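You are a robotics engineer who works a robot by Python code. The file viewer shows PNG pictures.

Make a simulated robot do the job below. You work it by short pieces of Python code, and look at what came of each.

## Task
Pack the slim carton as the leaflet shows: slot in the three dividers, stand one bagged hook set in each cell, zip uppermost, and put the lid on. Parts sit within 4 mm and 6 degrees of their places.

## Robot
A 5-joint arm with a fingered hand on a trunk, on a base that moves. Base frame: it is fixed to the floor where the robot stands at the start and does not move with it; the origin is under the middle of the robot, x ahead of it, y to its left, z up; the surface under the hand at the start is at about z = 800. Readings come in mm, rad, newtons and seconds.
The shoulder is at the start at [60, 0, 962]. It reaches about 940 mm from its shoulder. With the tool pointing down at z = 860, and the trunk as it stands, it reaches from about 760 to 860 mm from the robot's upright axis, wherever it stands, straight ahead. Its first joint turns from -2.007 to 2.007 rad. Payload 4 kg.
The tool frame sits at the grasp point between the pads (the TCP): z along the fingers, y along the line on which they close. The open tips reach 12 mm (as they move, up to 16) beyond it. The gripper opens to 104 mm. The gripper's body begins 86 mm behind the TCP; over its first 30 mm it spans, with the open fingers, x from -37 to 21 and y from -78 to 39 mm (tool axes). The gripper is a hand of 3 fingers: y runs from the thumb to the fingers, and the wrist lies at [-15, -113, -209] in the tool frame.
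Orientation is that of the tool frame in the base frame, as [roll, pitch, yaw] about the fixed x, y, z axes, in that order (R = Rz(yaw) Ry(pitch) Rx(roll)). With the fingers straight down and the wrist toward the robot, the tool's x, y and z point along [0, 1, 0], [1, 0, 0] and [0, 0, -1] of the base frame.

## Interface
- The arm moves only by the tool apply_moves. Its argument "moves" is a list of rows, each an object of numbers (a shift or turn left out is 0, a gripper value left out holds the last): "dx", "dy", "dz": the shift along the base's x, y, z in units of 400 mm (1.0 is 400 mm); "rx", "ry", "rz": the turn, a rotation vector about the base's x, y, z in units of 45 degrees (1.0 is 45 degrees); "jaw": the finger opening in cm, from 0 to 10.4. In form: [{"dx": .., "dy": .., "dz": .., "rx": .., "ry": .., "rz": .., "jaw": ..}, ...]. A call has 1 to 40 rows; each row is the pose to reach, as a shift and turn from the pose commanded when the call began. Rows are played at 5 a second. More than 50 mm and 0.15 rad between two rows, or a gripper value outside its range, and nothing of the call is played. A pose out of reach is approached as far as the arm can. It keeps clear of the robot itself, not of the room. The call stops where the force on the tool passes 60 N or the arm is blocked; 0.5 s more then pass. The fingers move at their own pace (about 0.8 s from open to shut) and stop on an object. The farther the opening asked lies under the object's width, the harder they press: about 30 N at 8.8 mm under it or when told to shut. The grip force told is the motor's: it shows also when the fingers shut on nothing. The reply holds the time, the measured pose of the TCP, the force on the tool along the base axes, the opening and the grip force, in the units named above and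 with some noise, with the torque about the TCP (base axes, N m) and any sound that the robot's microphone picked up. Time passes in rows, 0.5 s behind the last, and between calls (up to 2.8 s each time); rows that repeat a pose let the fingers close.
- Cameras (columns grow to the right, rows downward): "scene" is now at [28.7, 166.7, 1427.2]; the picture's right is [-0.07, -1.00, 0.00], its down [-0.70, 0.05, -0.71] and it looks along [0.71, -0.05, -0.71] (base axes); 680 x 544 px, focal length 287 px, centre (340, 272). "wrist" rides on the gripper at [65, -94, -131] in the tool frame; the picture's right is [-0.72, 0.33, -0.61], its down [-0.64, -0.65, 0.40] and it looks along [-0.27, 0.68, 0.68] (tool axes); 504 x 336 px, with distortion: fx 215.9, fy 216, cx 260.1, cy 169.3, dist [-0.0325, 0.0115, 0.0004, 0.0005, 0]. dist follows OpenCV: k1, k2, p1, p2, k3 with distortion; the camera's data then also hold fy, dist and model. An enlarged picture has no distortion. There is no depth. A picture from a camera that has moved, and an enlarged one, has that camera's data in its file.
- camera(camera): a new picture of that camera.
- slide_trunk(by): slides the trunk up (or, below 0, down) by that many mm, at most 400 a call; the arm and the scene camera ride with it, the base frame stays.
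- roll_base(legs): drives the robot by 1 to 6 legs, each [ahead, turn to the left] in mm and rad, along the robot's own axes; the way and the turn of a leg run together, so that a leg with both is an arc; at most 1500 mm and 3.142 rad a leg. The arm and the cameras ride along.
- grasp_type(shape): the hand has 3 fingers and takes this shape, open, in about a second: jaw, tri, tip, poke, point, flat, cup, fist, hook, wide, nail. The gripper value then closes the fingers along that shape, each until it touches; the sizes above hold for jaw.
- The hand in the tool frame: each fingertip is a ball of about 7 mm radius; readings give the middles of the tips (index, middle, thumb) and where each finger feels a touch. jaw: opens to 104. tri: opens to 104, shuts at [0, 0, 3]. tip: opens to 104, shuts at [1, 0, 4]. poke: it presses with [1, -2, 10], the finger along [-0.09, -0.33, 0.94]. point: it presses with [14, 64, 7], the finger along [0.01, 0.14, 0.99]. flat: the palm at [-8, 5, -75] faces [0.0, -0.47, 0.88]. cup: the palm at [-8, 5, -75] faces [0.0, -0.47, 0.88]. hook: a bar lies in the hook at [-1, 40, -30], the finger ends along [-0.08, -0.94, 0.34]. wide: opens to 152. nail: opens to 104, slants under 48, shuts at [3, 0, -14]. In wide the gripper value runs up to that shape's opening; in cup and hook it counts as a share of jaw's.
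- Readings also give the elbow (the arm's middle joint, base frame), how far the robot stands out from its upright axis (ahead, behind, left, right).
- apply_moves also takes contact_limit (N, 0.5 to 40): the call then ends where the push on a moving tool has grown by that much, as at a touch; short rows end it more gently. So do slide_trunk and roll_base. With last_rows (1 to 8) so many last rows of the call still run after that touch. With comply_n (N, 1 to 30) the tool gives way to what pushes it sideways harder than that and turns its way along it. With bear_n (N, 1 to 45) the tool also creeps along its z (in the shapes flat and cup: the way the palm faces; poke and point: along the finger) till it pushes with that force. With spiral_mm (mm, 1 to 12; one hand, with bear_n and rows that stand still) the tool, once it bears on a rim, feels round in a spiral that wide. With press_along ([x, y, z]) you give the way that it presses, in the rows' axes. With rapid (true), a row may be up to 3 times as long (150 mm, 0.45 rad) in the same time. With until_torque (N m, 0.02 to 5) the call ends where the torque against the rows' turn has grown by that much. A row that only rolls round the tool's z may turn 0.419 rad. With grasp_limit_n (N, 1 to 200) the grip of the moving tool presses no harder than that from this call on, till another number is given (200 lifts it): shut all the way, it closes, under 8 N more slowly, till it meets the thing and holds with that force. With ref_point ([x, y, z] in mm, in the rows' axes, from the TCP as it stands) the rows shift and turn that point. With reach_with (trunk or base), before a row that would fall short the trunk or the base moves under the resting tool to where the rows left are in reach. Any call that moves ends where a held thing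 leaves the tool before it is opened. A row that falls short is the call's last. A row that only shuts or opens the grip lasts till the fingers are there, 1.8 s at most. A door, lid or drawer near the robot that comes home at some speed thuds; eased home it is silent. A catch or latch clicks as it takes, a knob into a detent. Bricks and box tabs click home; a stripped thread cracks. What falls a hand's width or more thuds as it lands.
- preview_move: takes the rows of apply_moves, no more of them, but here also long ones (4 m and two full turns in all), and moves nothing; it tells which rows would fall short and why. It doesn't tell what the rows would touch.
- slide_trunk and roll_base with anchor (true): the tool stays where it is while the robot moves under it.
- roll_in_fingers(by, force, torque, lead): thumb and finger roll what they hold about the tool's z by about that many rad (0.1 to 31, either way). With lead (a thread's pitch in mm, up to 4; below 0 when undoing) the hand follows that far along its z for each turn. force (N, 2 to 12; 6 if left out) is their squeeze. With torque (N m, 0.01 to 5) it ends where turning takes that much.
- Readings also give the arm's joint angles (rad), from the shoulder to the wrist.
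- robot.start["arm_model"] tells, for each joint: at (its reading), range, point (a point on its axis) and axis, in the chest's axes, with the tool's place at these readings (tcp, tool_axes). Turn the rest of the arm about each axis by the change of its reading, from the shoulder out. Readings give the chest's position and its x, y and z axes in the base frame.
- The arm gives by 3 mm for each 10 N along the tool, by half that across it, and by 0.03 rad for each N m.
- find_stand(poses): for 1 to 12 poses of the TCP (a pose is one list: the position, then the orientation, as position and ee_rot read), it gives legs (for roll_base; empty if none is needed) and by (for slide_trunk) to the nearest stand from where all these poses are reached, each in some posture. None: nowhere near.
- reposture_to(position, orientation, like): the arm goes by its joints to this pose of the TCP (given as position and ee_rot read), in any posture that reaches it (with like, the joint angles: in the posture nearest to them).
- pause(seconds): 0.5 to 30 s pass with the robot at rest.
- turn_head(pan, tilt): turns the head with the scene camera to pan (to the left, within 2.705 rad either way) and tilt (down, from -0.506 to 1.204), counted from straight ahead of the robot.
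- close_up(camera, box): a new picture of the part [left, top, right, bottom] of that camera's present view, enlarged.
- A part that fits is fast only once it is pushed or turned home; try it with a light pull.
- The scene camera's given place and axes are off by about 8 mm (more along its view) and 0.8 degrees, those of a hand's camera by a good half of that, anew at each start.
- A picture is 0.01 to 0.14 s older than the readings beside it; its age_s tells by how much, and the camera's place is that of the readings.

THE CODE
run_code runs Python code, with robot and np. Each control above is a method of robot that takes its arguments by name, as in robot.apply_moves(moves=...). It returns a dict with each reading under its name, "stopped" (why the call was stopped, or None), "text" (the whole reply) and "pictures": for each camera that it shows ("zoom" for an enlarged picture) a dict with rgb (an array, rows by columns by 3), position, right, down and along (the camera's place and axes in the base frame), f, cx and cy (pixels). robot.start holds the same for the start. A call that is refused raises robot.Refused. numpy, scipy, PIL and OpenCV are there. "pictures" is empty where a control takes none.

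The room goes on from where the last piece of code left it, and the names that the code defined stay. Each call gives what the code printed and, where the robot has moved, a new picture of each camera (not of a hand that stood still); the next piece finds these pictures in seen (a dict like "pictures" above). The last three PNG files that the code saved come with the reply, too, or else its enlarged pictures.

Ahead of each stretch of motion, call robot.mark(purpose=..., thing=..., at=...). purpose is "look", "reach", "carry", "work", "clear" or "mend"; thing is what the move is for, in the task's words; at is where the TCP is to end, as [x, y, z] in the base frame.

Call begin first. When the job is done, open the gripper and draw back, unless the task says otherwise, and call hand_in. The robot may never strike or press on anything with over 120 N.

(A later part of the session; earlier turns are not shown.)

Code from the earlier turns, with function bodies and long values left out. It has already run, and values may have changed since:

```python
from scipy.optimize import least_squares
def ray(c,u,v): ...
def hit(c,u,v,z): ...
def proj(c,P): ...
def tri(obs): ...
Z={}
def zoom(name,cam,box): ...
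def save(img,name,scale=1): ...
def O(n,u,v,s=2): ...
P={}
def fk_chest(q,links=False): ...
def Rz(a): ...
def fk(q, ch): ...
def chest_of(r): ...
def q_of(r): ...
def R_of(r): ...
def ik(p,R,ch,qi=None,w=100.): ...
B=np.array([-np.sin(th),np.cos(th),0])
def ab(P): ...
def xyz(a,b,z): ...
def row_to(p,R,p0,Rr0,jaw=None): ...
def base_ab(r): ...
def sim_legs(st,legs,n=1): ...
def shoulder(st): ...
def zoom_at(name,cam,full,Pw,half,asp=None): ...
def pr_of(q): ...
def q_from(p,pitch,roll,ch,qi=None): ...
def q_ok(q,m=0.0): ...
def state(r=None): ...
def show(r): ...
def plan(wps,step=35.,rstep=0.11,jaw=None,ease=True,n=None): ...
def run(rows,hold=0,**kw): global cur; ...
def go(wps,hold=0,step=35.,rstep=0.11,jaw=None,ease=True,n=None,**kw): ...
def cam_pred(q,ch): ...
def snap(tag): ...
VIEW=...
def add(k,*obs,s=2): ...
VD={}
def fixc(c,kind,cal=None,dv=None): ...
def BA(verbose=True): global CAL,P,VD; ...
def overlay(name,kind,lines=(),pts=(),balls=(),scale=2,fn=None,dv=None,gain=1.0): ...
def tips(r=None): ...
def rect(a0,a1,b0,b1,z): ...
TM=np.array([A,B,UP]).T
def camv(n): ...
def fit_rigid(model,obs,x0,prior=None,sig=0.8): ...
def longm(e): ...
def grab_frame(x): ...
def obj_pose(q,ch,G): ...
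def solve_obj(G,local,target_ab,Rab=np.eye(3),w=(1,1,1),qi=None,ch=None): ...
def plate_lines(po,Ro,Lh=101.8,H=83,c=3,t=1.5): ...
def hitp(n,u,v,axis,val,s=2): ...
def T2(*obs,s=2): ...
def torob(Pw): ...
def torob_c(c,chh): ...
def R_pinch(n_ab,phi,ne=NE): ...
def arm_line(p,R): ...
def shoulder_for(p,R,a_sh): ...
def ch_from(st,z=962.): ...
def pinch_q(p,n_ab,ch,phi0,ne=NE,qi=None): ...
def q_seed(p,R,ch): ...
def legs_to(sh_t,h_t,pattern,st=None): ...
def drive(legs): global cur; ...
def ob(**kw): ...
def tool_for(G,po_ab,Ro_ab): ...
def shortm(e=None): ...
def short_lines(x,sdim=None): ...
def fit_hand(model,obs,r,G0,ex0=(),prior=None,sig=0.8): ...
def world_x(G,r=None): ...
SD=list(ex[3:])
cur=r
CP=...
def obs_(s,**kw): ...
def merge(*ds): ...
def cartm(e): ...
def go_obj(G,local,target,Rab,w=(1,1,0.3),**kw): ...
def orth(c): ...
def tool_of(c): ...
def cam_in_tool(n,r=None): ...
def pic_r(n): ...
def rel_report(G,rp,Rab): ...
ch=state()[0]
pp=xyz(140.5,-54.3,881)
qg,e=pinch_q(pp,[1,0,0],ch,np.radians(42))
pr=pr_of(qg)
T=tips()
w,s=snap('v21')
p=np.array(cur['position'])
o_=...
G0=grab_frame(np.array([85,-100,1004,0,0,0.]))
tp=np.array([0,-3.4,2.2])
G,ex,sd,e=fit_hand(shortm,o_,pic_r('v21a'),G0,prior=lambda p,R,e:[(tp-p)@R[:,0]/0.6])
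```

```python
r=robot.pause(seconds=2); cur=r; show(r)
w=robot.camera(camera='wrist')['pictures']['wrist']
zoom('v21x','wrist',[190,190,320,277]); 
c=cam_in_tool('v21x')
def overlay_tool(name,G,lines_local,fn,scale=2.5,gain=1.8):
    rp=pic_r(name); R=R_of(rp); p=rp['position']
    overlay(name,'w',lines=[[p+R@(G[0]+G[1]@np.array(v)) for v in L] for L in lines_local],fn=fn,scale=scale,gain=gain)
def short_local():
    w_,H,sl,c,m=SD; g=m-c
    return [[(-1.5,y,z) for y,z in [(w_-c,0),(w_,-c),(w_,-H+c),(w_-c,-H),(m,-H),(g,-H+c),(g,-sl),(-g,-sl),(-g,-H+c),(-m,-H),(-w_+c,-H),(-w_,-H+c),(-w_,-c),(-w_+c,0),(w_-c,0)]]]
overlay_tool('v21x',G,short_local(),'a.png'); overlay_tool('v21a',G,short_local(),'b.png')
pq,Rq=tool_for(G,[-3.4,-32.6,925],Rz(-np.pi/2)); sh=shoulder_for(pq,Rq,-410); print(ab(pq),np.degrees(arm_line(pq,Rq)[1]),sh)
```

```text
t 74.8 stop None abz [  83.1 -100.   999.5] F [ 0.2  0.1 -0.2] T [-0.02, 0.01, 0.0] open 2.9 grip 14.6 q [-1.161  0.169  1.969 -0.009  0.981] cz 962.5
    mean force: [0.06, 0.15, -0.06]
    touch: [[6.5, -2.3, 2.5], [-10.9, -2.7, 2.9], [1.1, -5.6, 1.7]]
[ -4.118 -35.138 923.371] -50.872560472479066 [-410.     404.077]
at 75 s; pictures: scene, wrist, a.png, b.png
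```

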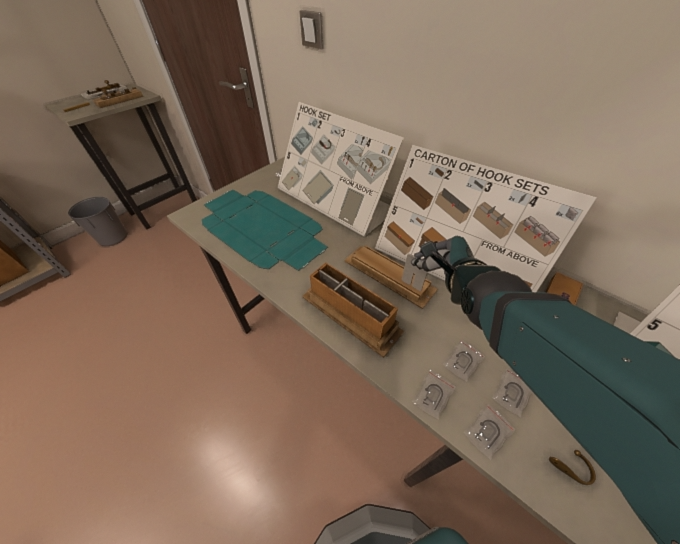

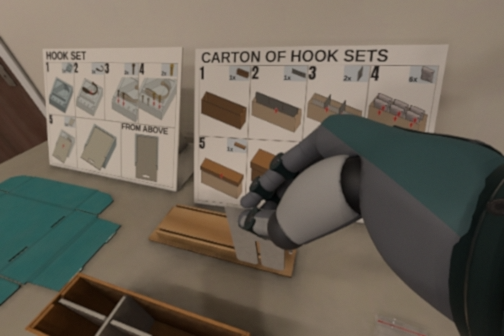

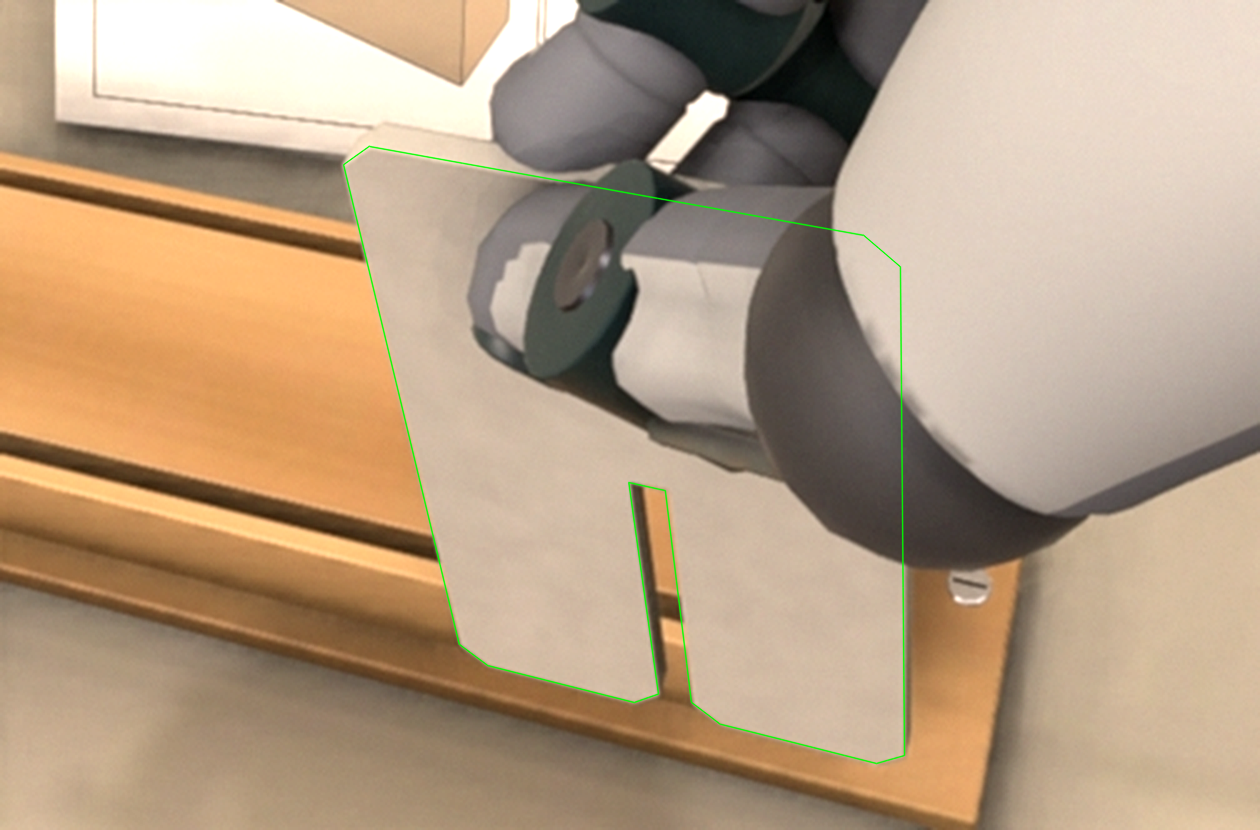

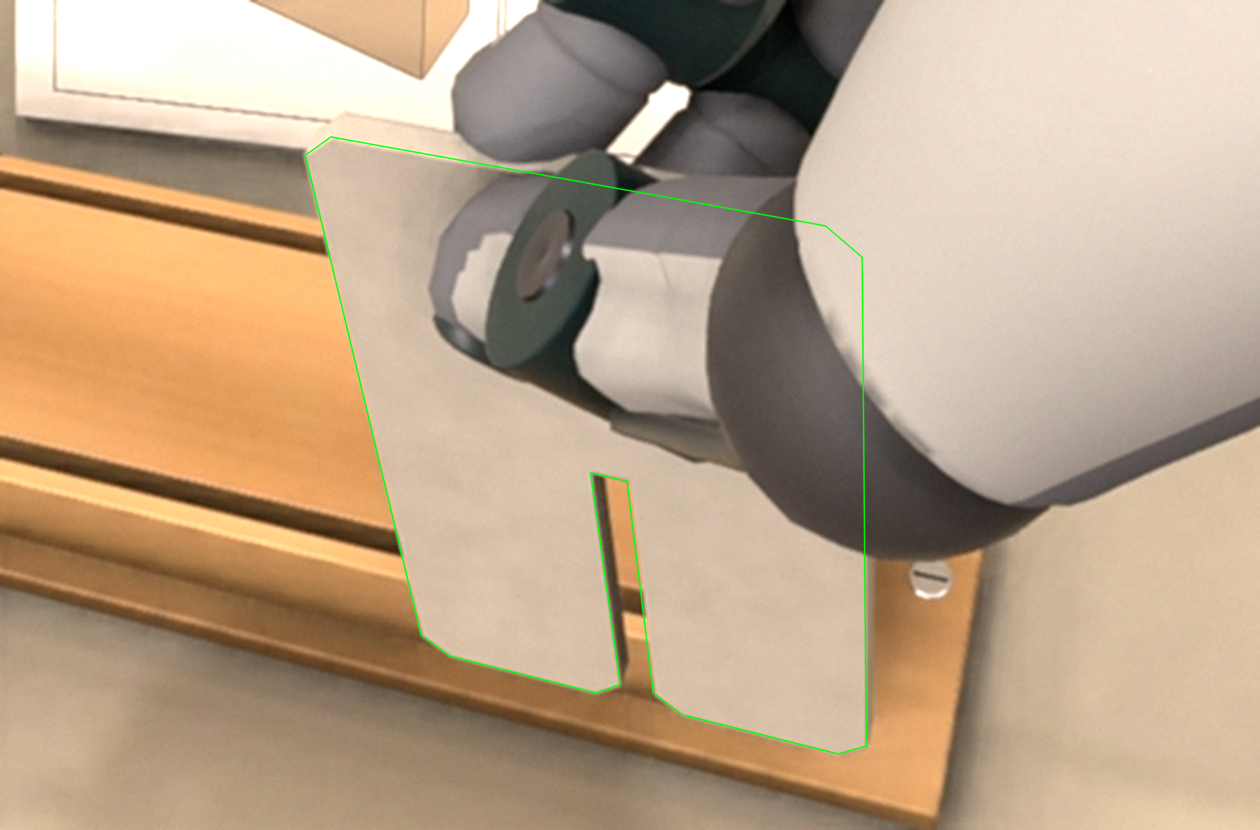

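```python
L,S=legs_to(sh,np.radians(-100),(-260,-60)); print(np.round(L,2),np.round(S,2),ik(pq,Rq,ch_from(S[-1]),q_seed(pq,Rq,ch_from(S[-1]))))
qn=q_of(cur)
for st in sim_legs(base_ab(cur),L,4): print(np.round(st[:2]),np.degrees(st[2]).round(),ab(fk(qn,ch_from(st))[0]).round())
def fa(x): 
    e=sim_legs(base_ab(cur),[[-260,x[0]],[x[1],0]])[-1]; return shoulder(e)-sh
xx=least_squares(fa,[-1.2,-600]).x; L=[[-260.,float(xx[0])],[float(xx[1]),0.]]; print(L,sim_legs(base_ab(cur),L))
print(T2(('t1',452,402),('t1',452,402)) if False else '')
VIEW['t1']='3s'
print('blister',hitp('t1',340,758,2,802.5),[hitp('t1',440,625,2,z_).round() for z_ in (860,880,900)])
```

```text
[[-260.     -2.82]
 [ 101.28    0.  ]
 [ -60.      1.56]] [[-362.91 -309.03   -3.3 ]
 [-462.88 -292.75   -3.3 ]
 [-418.75 -261.42   -1.75]] (array([-1.955, -0.049,  2.406, -0.015,  1.488]), np.float64(154.28134992990329), np.float64(0.9123070021991145))
[-463. -434.] -68.0 [ 169. -470. 1001.]
[-465. -371.] -109.0 [  -7. -807. 1001.]
[-425. -321.] -149.0 [-359. -951. 1001.]
[-363. -309.] -189.0 [-720. -832. 1001.]
[-388. -305.] -189.0 [-745. -828. 1001.]
[-413. -301.] -189.0 [-770. -824. 1001.]
[-438. -297.] -189.0 [-795. -820. 1001.]
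[-463. -293.] -189.0 [-820. -816. 1001.]
[-448. -292.] -167.0 [-579. -912. 1001.]
[-434. -286.] -145.0 [-321. -909. 1001.]
[-424. -275.] -122.0 [ -83. -808. 1001.]
[-419. -261.] -100.0 [ 100. -625. 1001.]
[[-260.0, -1.2595558008503451], [-737.7197568549943, 0.0]] [(np.float64(-527.7344165833216), np.float64(-263.3375806043477), np.float64(-1.7454035918236936)), (np.float64(-399.5767167423587), np.float64(463.1650302826784), np.float64(-1.7454035918236936))]

blister [  64.503 -582.329  802.5  ] [array([  77., -608.,  860.]), array([  63., -581.,  880.]), array([  49., -554.,  900.])]
at 75 s; pictures: none, as the robot has not moved
```

```python
robot.mark(purpose='carry',thing='second short divider',at=list(pq))
r=drive(L)
r=robot.turn_head(pan=0.8,tilt=0.85); cur=r
wp,e,q=solve_obj(G,(0,0,-SD[1]),[-3.2,-33.5,902],Rz(-np.pi/2),w=(1,1,0.3)); print(ab(wp[0]),wp[1:],e,q)
r=go([(xyz(25,-8,997),*wp[1:]),wp],step=28,hold=1)
w,s=snap('v22'); VIEW.update({'v22a':'22w','v22h':'22s','v22b':'22w'})
zoom_at('v22a','wrist',w,xyz(-3,-33,915),55); overlay_tool('v22a',G,short_local(),'a.png',gain=2)
zoom_at('v22b','wrist',w,xyz(-3,-10,900),120); overlay('v22b','w',fn='b.png',gain=1.8,scale=3)
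x=rel_report(G,pic_r('v22a'),Rz(-np.pi/2))
zoom_at('v22h','scene',s,xyz(-3,-20,900),45); overlay('v22h','s',lines=short_lines(x),pts=CP,fn='c.png',gain=1.5)
```

```text
base [-373.   464.2] -102.0 shoulder [-385.5  405.5]
t 81.9 stop None abz [ 132.2   80.8 1000.8] F [-0.8  0.6  0.7] T [0.01, -0.01, 0.0] open 2.7 grip 13.9 q [-1.161  0.171  1.967 -0.009  0.981] cz 961.7
    touch: [[7.0, -2.1, 1.4], [-10.2, -1.6, 3.1], [0.2, -5.5, 1.6]]
[ -3.865 -35.911 982.119] (np.float64(2.0870190488280853), np.float64(0.9781530904091578)) [-0.074  0.095 -1.863] [-0.86   0.123  2.115 -0.151  0.978]
t 85.4 stop None abz [ -3.7 -35.  980. ] F [ 1.1  0.6 -0.5] T [-0.01, 0.0, 0.01] open 1.7 grip 14.1 q [-0.859  0.122  2.119 -0.152  0.979] cz 962.2
    touch: [[5.9, -2.5, 2.9], [-9.7, -2.1, 2.4], [1.1, -5.9, 2.2]]
top [ -4.597 -32.515 981.514] tilt deg [ 0.068  0.127 -1.968] foot [ -4.778 -32.414 899.771]
at 85 s; pictures: scene, wrist, a.png, b.png, c.png
```

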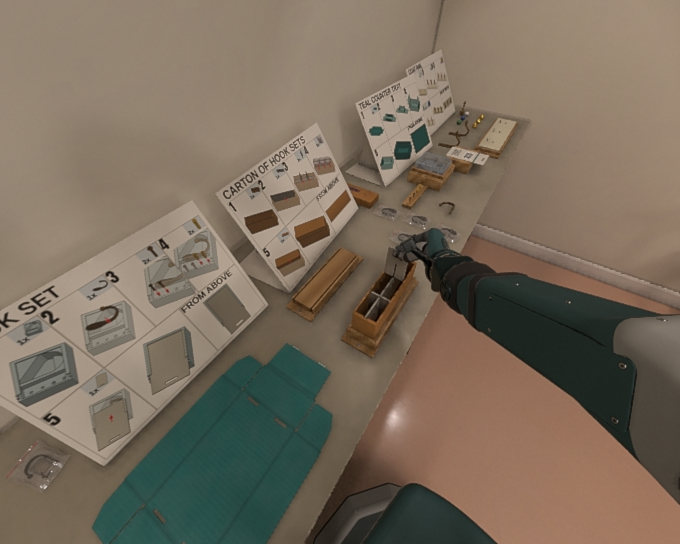

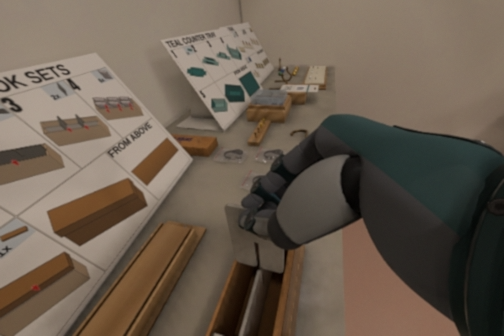

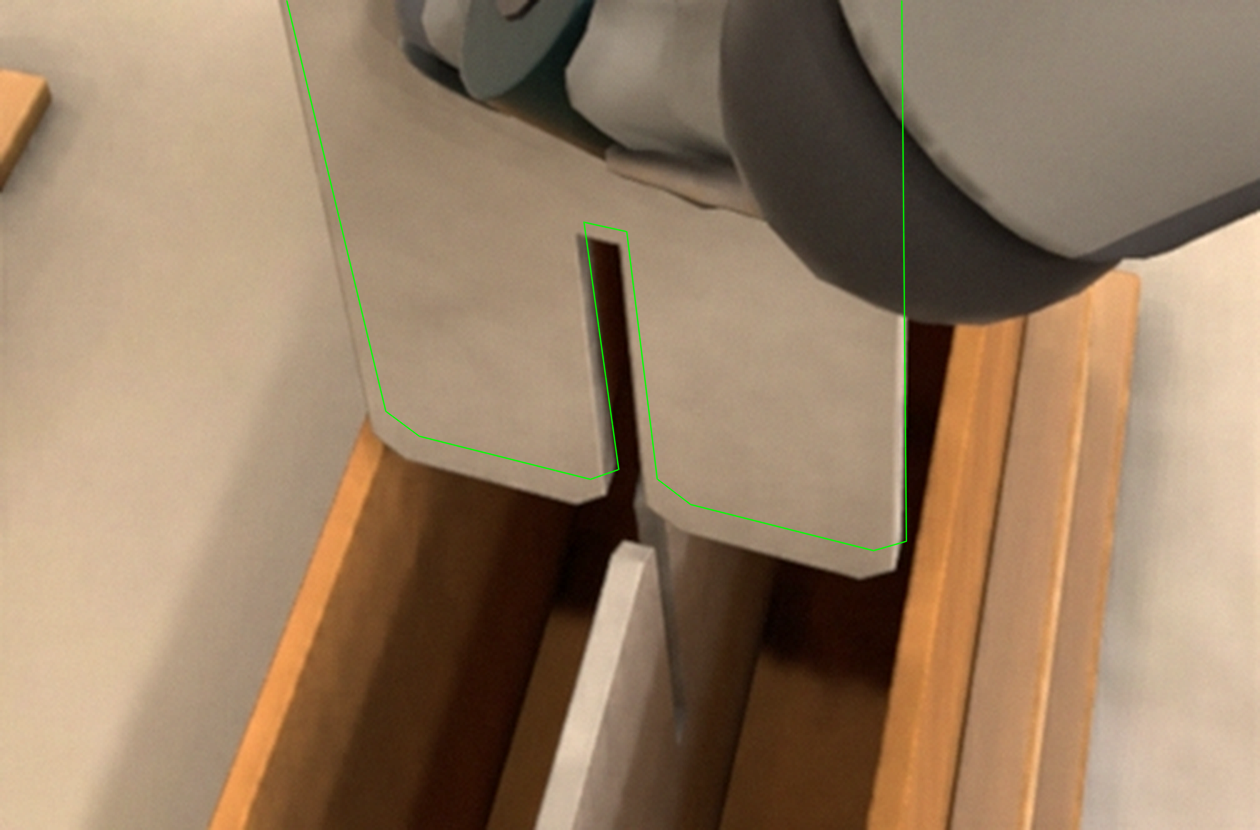

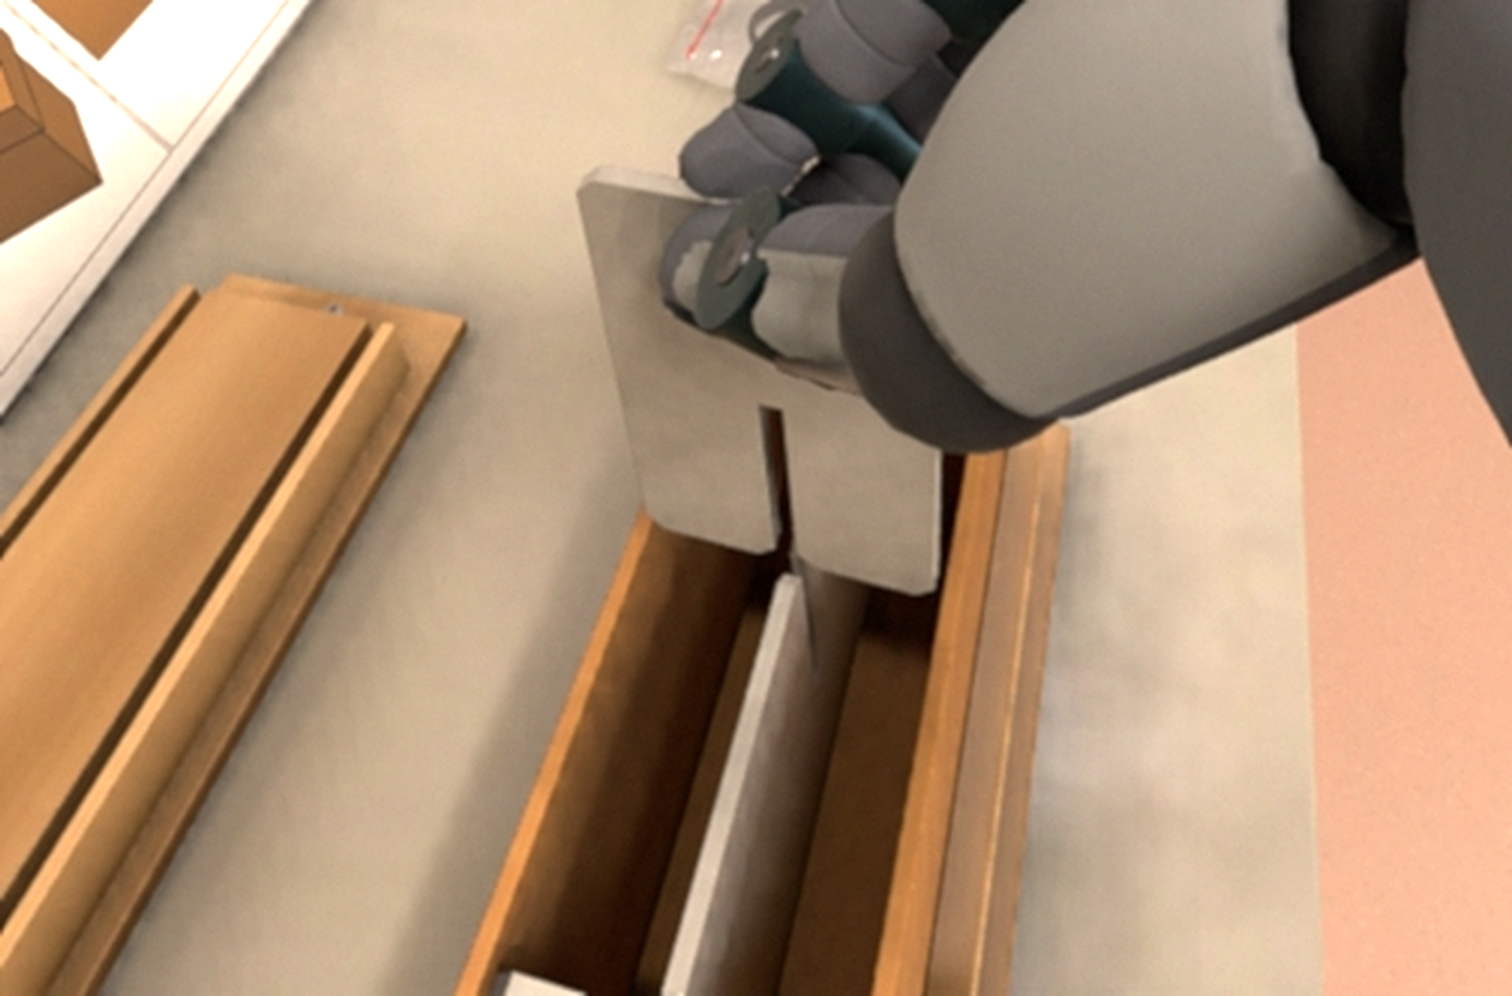

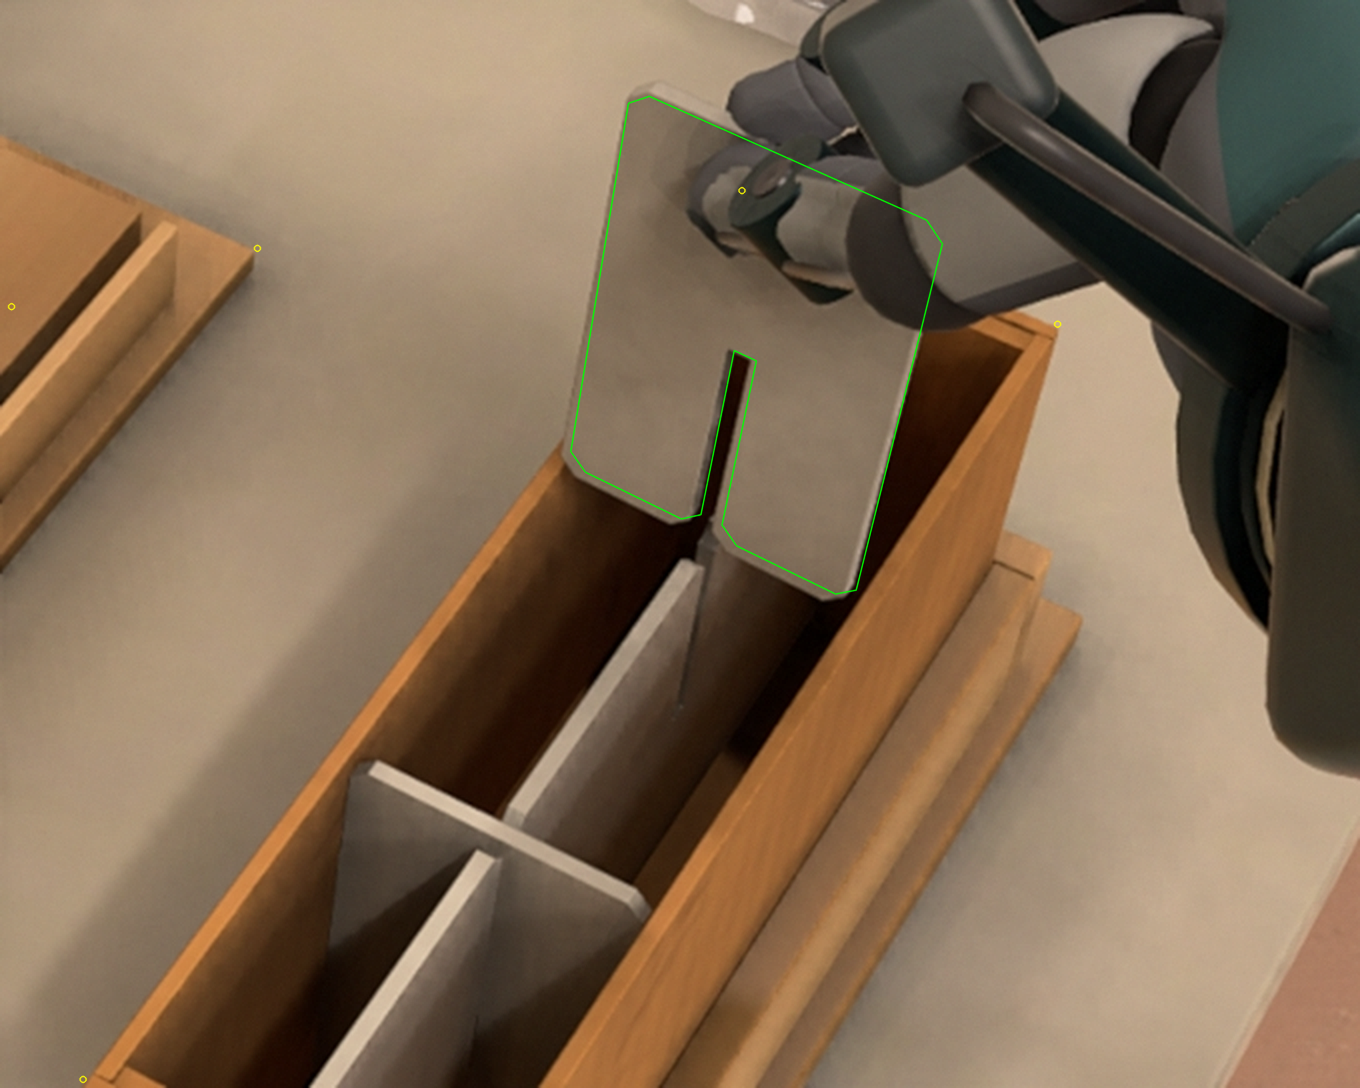

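```python
o_=merge(obs_(2.5,slot=[('v22a',598,239)],bL=[('v22a',405,459)],sL=[('v22a',373,434)],mL=[('v22a',576,504)],mR=[('v22a',679,530)],bR=[('v22a',862,578)],sR=[('v22a',894,569)]),obs_(3,uL=[('v22b',577,192)],tL=[('v22b',596,181)]),
 obs_(2,slot=[('v22h',739,355)],bL=[('v22h',576,477)],sL=[('v22h',563,457)],mL=[('v22h',674,525)],mR=[('v22h',728,550)],bR=[('v22h',828,600)],sR=[('v22h',848,597)],uL=[('v22h',627,98)],tL=[('v22h',648,92)]))
tp=np.array([0,-3.8,2.2])
G,ex,sd,e=fit_hand(shortm,o_,pic_r('v22a'),G,prior=lambda p,R,e:[(tp-p)@R[:,0]/0.5]); print(G,TM.T@ex,sd,e.round(1))
x=rel_report(G,pic_r('v22a'),Rz(-np.pi/2))
# anchor the head camera with the same offset, then fit the carton
VD['22s']=np.r_[orth(Z['v22h']).T@(-ex[:3]),0,0,0]
def cartm2(e):
    m=cartm(e); m['s2B']=(-1.5+e[2],-33.4+e[1],e[0]-40.3); m['s1B']=(-1.5+e[2],33.4+e[1],e[0]-40.3); return m
oc=merge(obs_(2.5,s2L=[('v22a',643,560)],s2B=[('v22a',680,740)]),obs_(2,s2L=[('v22h',696,568)],s2B=[('v22h',679,712)],s1L=[('v22h',496,858)],s1R=[('v22h',527,814)],nR=[('v22h',1057,331)]))
xc,sd,Wc,e=fit_rigid(cartm2,oc,[-3.4,0.8,896.6,0,0,0,-2,0,0],prior=lambda x:[x[3]/0.003,x[4]/0.003,(x[5]+0.002)/0.005,(x[6]+1.8)/0.5,x[7]/0.5,x[8]/0.3,(x[2]-897)/1.])
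slot=(ab(Wc['s2L'])+ab(Wc['s2R']))/2+[1.5,0,0]; print(xc,sd,e.round(1),slot)
print('rack',hitp('v22b',466,319,2,805.1,3),hitp('v22h',255,253,2,805.1),ab(P['rack_nearR']))
```

```text
(array([ 1.936, -2.682, -0.76 ]), array([[-0.056,  0.692,  0.72 ],
       [ 0.992, -0.043,  0.119],
       [ 0.113,  0.721, -0.684]])) [-0.026 -0.181  0.725] [0.252 0.304 0.474 0.003 0.002 0.003 0.366 0.609 0.766] [-0.6  0.6  0.7  0.7  0.2  0.1  0.3 -0.1 -0.4 -0.3 -0.3 -0.6  0.7  0.  -0.7 -0.4 -0.1  0.1 -0.1  0.7  0.3  0.  -0.6  0.1  0.8 -0.3 -0.2 -0.5 -0.5  0.   0.4
  0.4 -1.2 -0.4  0.5 -0.2  0.  -0.1  0.5 -1.1]
top [ -4.395 -32.255 981.565] tilt deg [ 1.742 -0.02  -2.155] foot [ -4.319 -29.771 899.859]
[ -3.907   2.355 896.986   0.01    0.002  -0.003  -1.675  -0.23   -0.158] [0.371 0.909 0.947 0.005 0.003 0.003 0.468 0.47  0.29 ] [-0.9  3.2  1.2  0.8 -0.1 -4.7 -0.4 -0.8  0.1  0.2  0.2 -0.   0.4 -0.   2.6  0.5 -0.1  0.2 -0.4 -0.4 -0. ] [ -4.156 -31.252 894.988]
rack [ 125.77  -126.469  805.1  ] [ 126.1   -126.647  805.1  ] [ 126.563 -128.704  805.215]
at 85 s; pictures: none, as the robot has not moved
```

```python
def obj_wp(G,local,target,Rab,picname,w=(1,1,0.3)):
    d=ab(state()[2])-ab(pic_r(picname)['position'])
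    wp,e,q=solve_obj(G,local,np.array(target)+d,Rab,w=w); print('to',ab(wp[0]),wp[1:],'err deg',e); return wp
w1=obj_wp(G,(0,0,-SD[1]),[-4.1,-31.3,898.5],Rz(-np.pi/2),'v22a'); w2=obj_wp(G,(0,0,-SD[1]),[-4.1,-31.3,836],Rz(-np.pi/2),'v22a')
rows1,_=plan([w1],n=2); rows2,_=plan([w1,w2],step=7,ease=False); r=run(rows1+rows2[1:],contact_limit=4)
w,s=snap('v23'); VIEW.update({'v23a':'23w','v23h':'23s'})
zoom_at('v23a','wrist',w,xyz(-3,-33,905),65); overlay_tool('v23a',G,short_local(),'a.png',gain=2)
zoom_at('v23h','scene',s,xyz(-3,-20,900),35); overlay('v23h','s',fn='c.png',gain=1.5)
```

```text
to [ -4.355 -34.399 979.669] (np.float64(2.0655554388686226), np.float64(0.9560418082204781)) err deg [-0.052  0.067 -1.361]
to [ -4.355 -34.399 917.169] (np.float64(2.0655554396819356), np.float64(0.9560413248546612)) err deg [-0.052  0.067 -1.361]
t 88.8 stop None abz [ -2.7 -33.9 917. ] F [ 0.6 -0.7  0.5] T [0.02, -0.01, 0.06] open 2.5 grip 13.9 q [-0.862  0.248  2.19  -0.374  0.956] cz 962.2
    touch: [[4.9, -0.8, 2.6], [-11.0, -2.5, 3.7], [-0.1, -4.5, 2.3]]
at 89 s; pictures: scene, wrist, a.png, c.png
```

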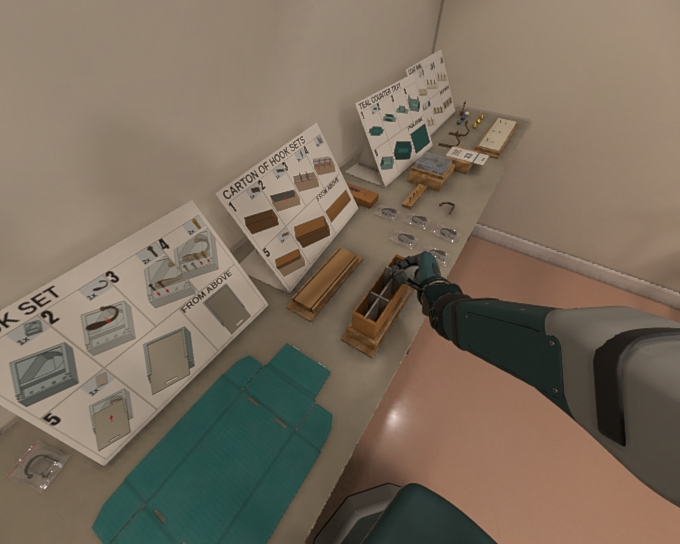

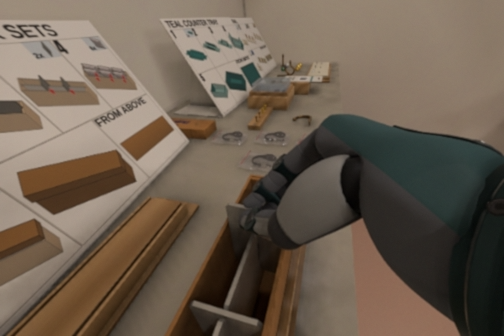

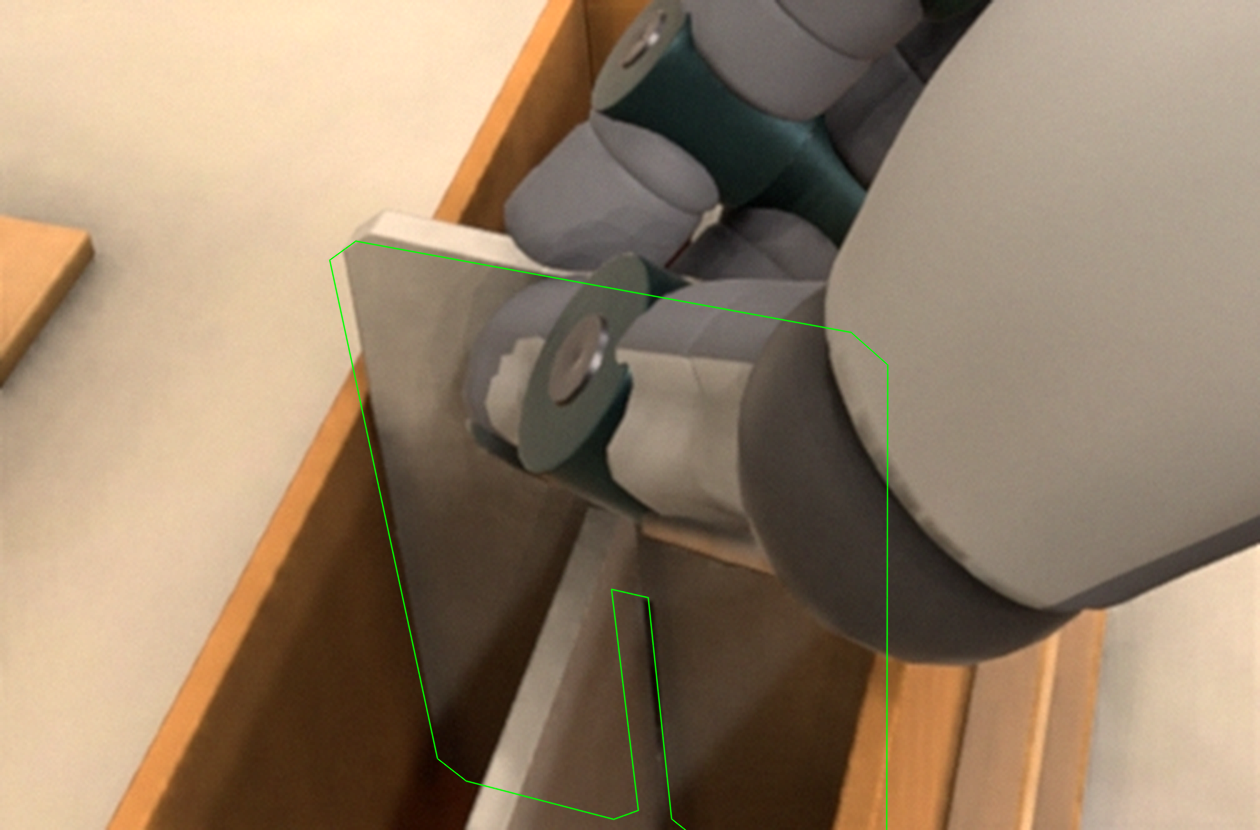

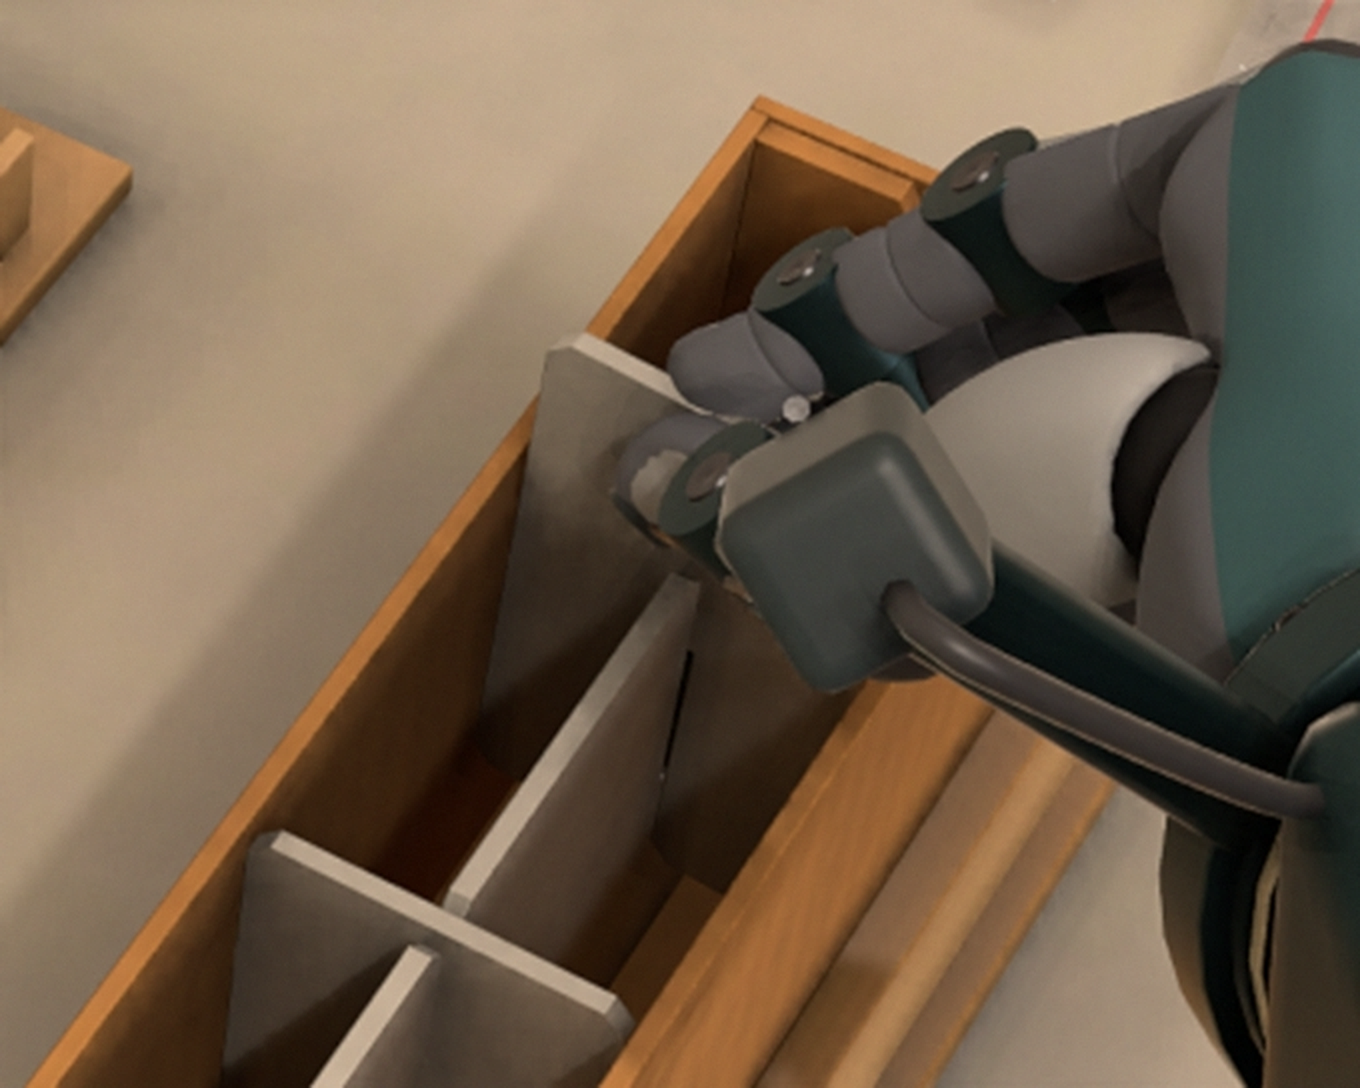

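```python
zoom('v23bags','wrist',[205,120,295,180]); overlay('v23bags','w',fn='b.png',gain=1.8,scale=2.5); VIEW['v23bags']='23w'
robot.mark(purpose='clear',thing='second short divider',at=list(xyz(-10,-25,955)))
ch,q,p,R=state(); p=ab(p); pr=pr_of(q)
r=run([{'jaw':1.8}])
r=go([(xyz(p[0]-10,p[1]+10,955),*pr,4.0)],n=3)
w,s=snap('v24'); VIEW.update({'v24h':'24s','v24lone':'24s'})
zoom_at('v24h','scene',s,xyz(-3,0,880),55); overlay('v24h','s',fn='a.png',gain=1.5)
zoom_at('v24lone','scene',s,xyz(340,625,810),75); overlay('v24lone','s',fn='c.png',gain=1.5)
```

```text
t 90.0 stop None abz [ -2.6 -33.9 917.3] F [ 1. -0.  0.] T [-0.01, 0.02, -0.02] open 18.3 grip 0.1 q [-0.862  0.248  2.19  -0.374  0.956] cz 962.2
    mean force: [-0.14, 0.03, -0.06]
t 91.1 stop None abz [-14.4 -26.4 953.4] F [ 0.7 -0.4  0.6] T [-0.01, -0.01, 0.05] open 40.1 grip 0.3 q [-0.857  0.136  2.204 -0.276  0.955] cz 962.2
at 91 s; pictures: scene, wrist, b.png, a.png, c.png
```

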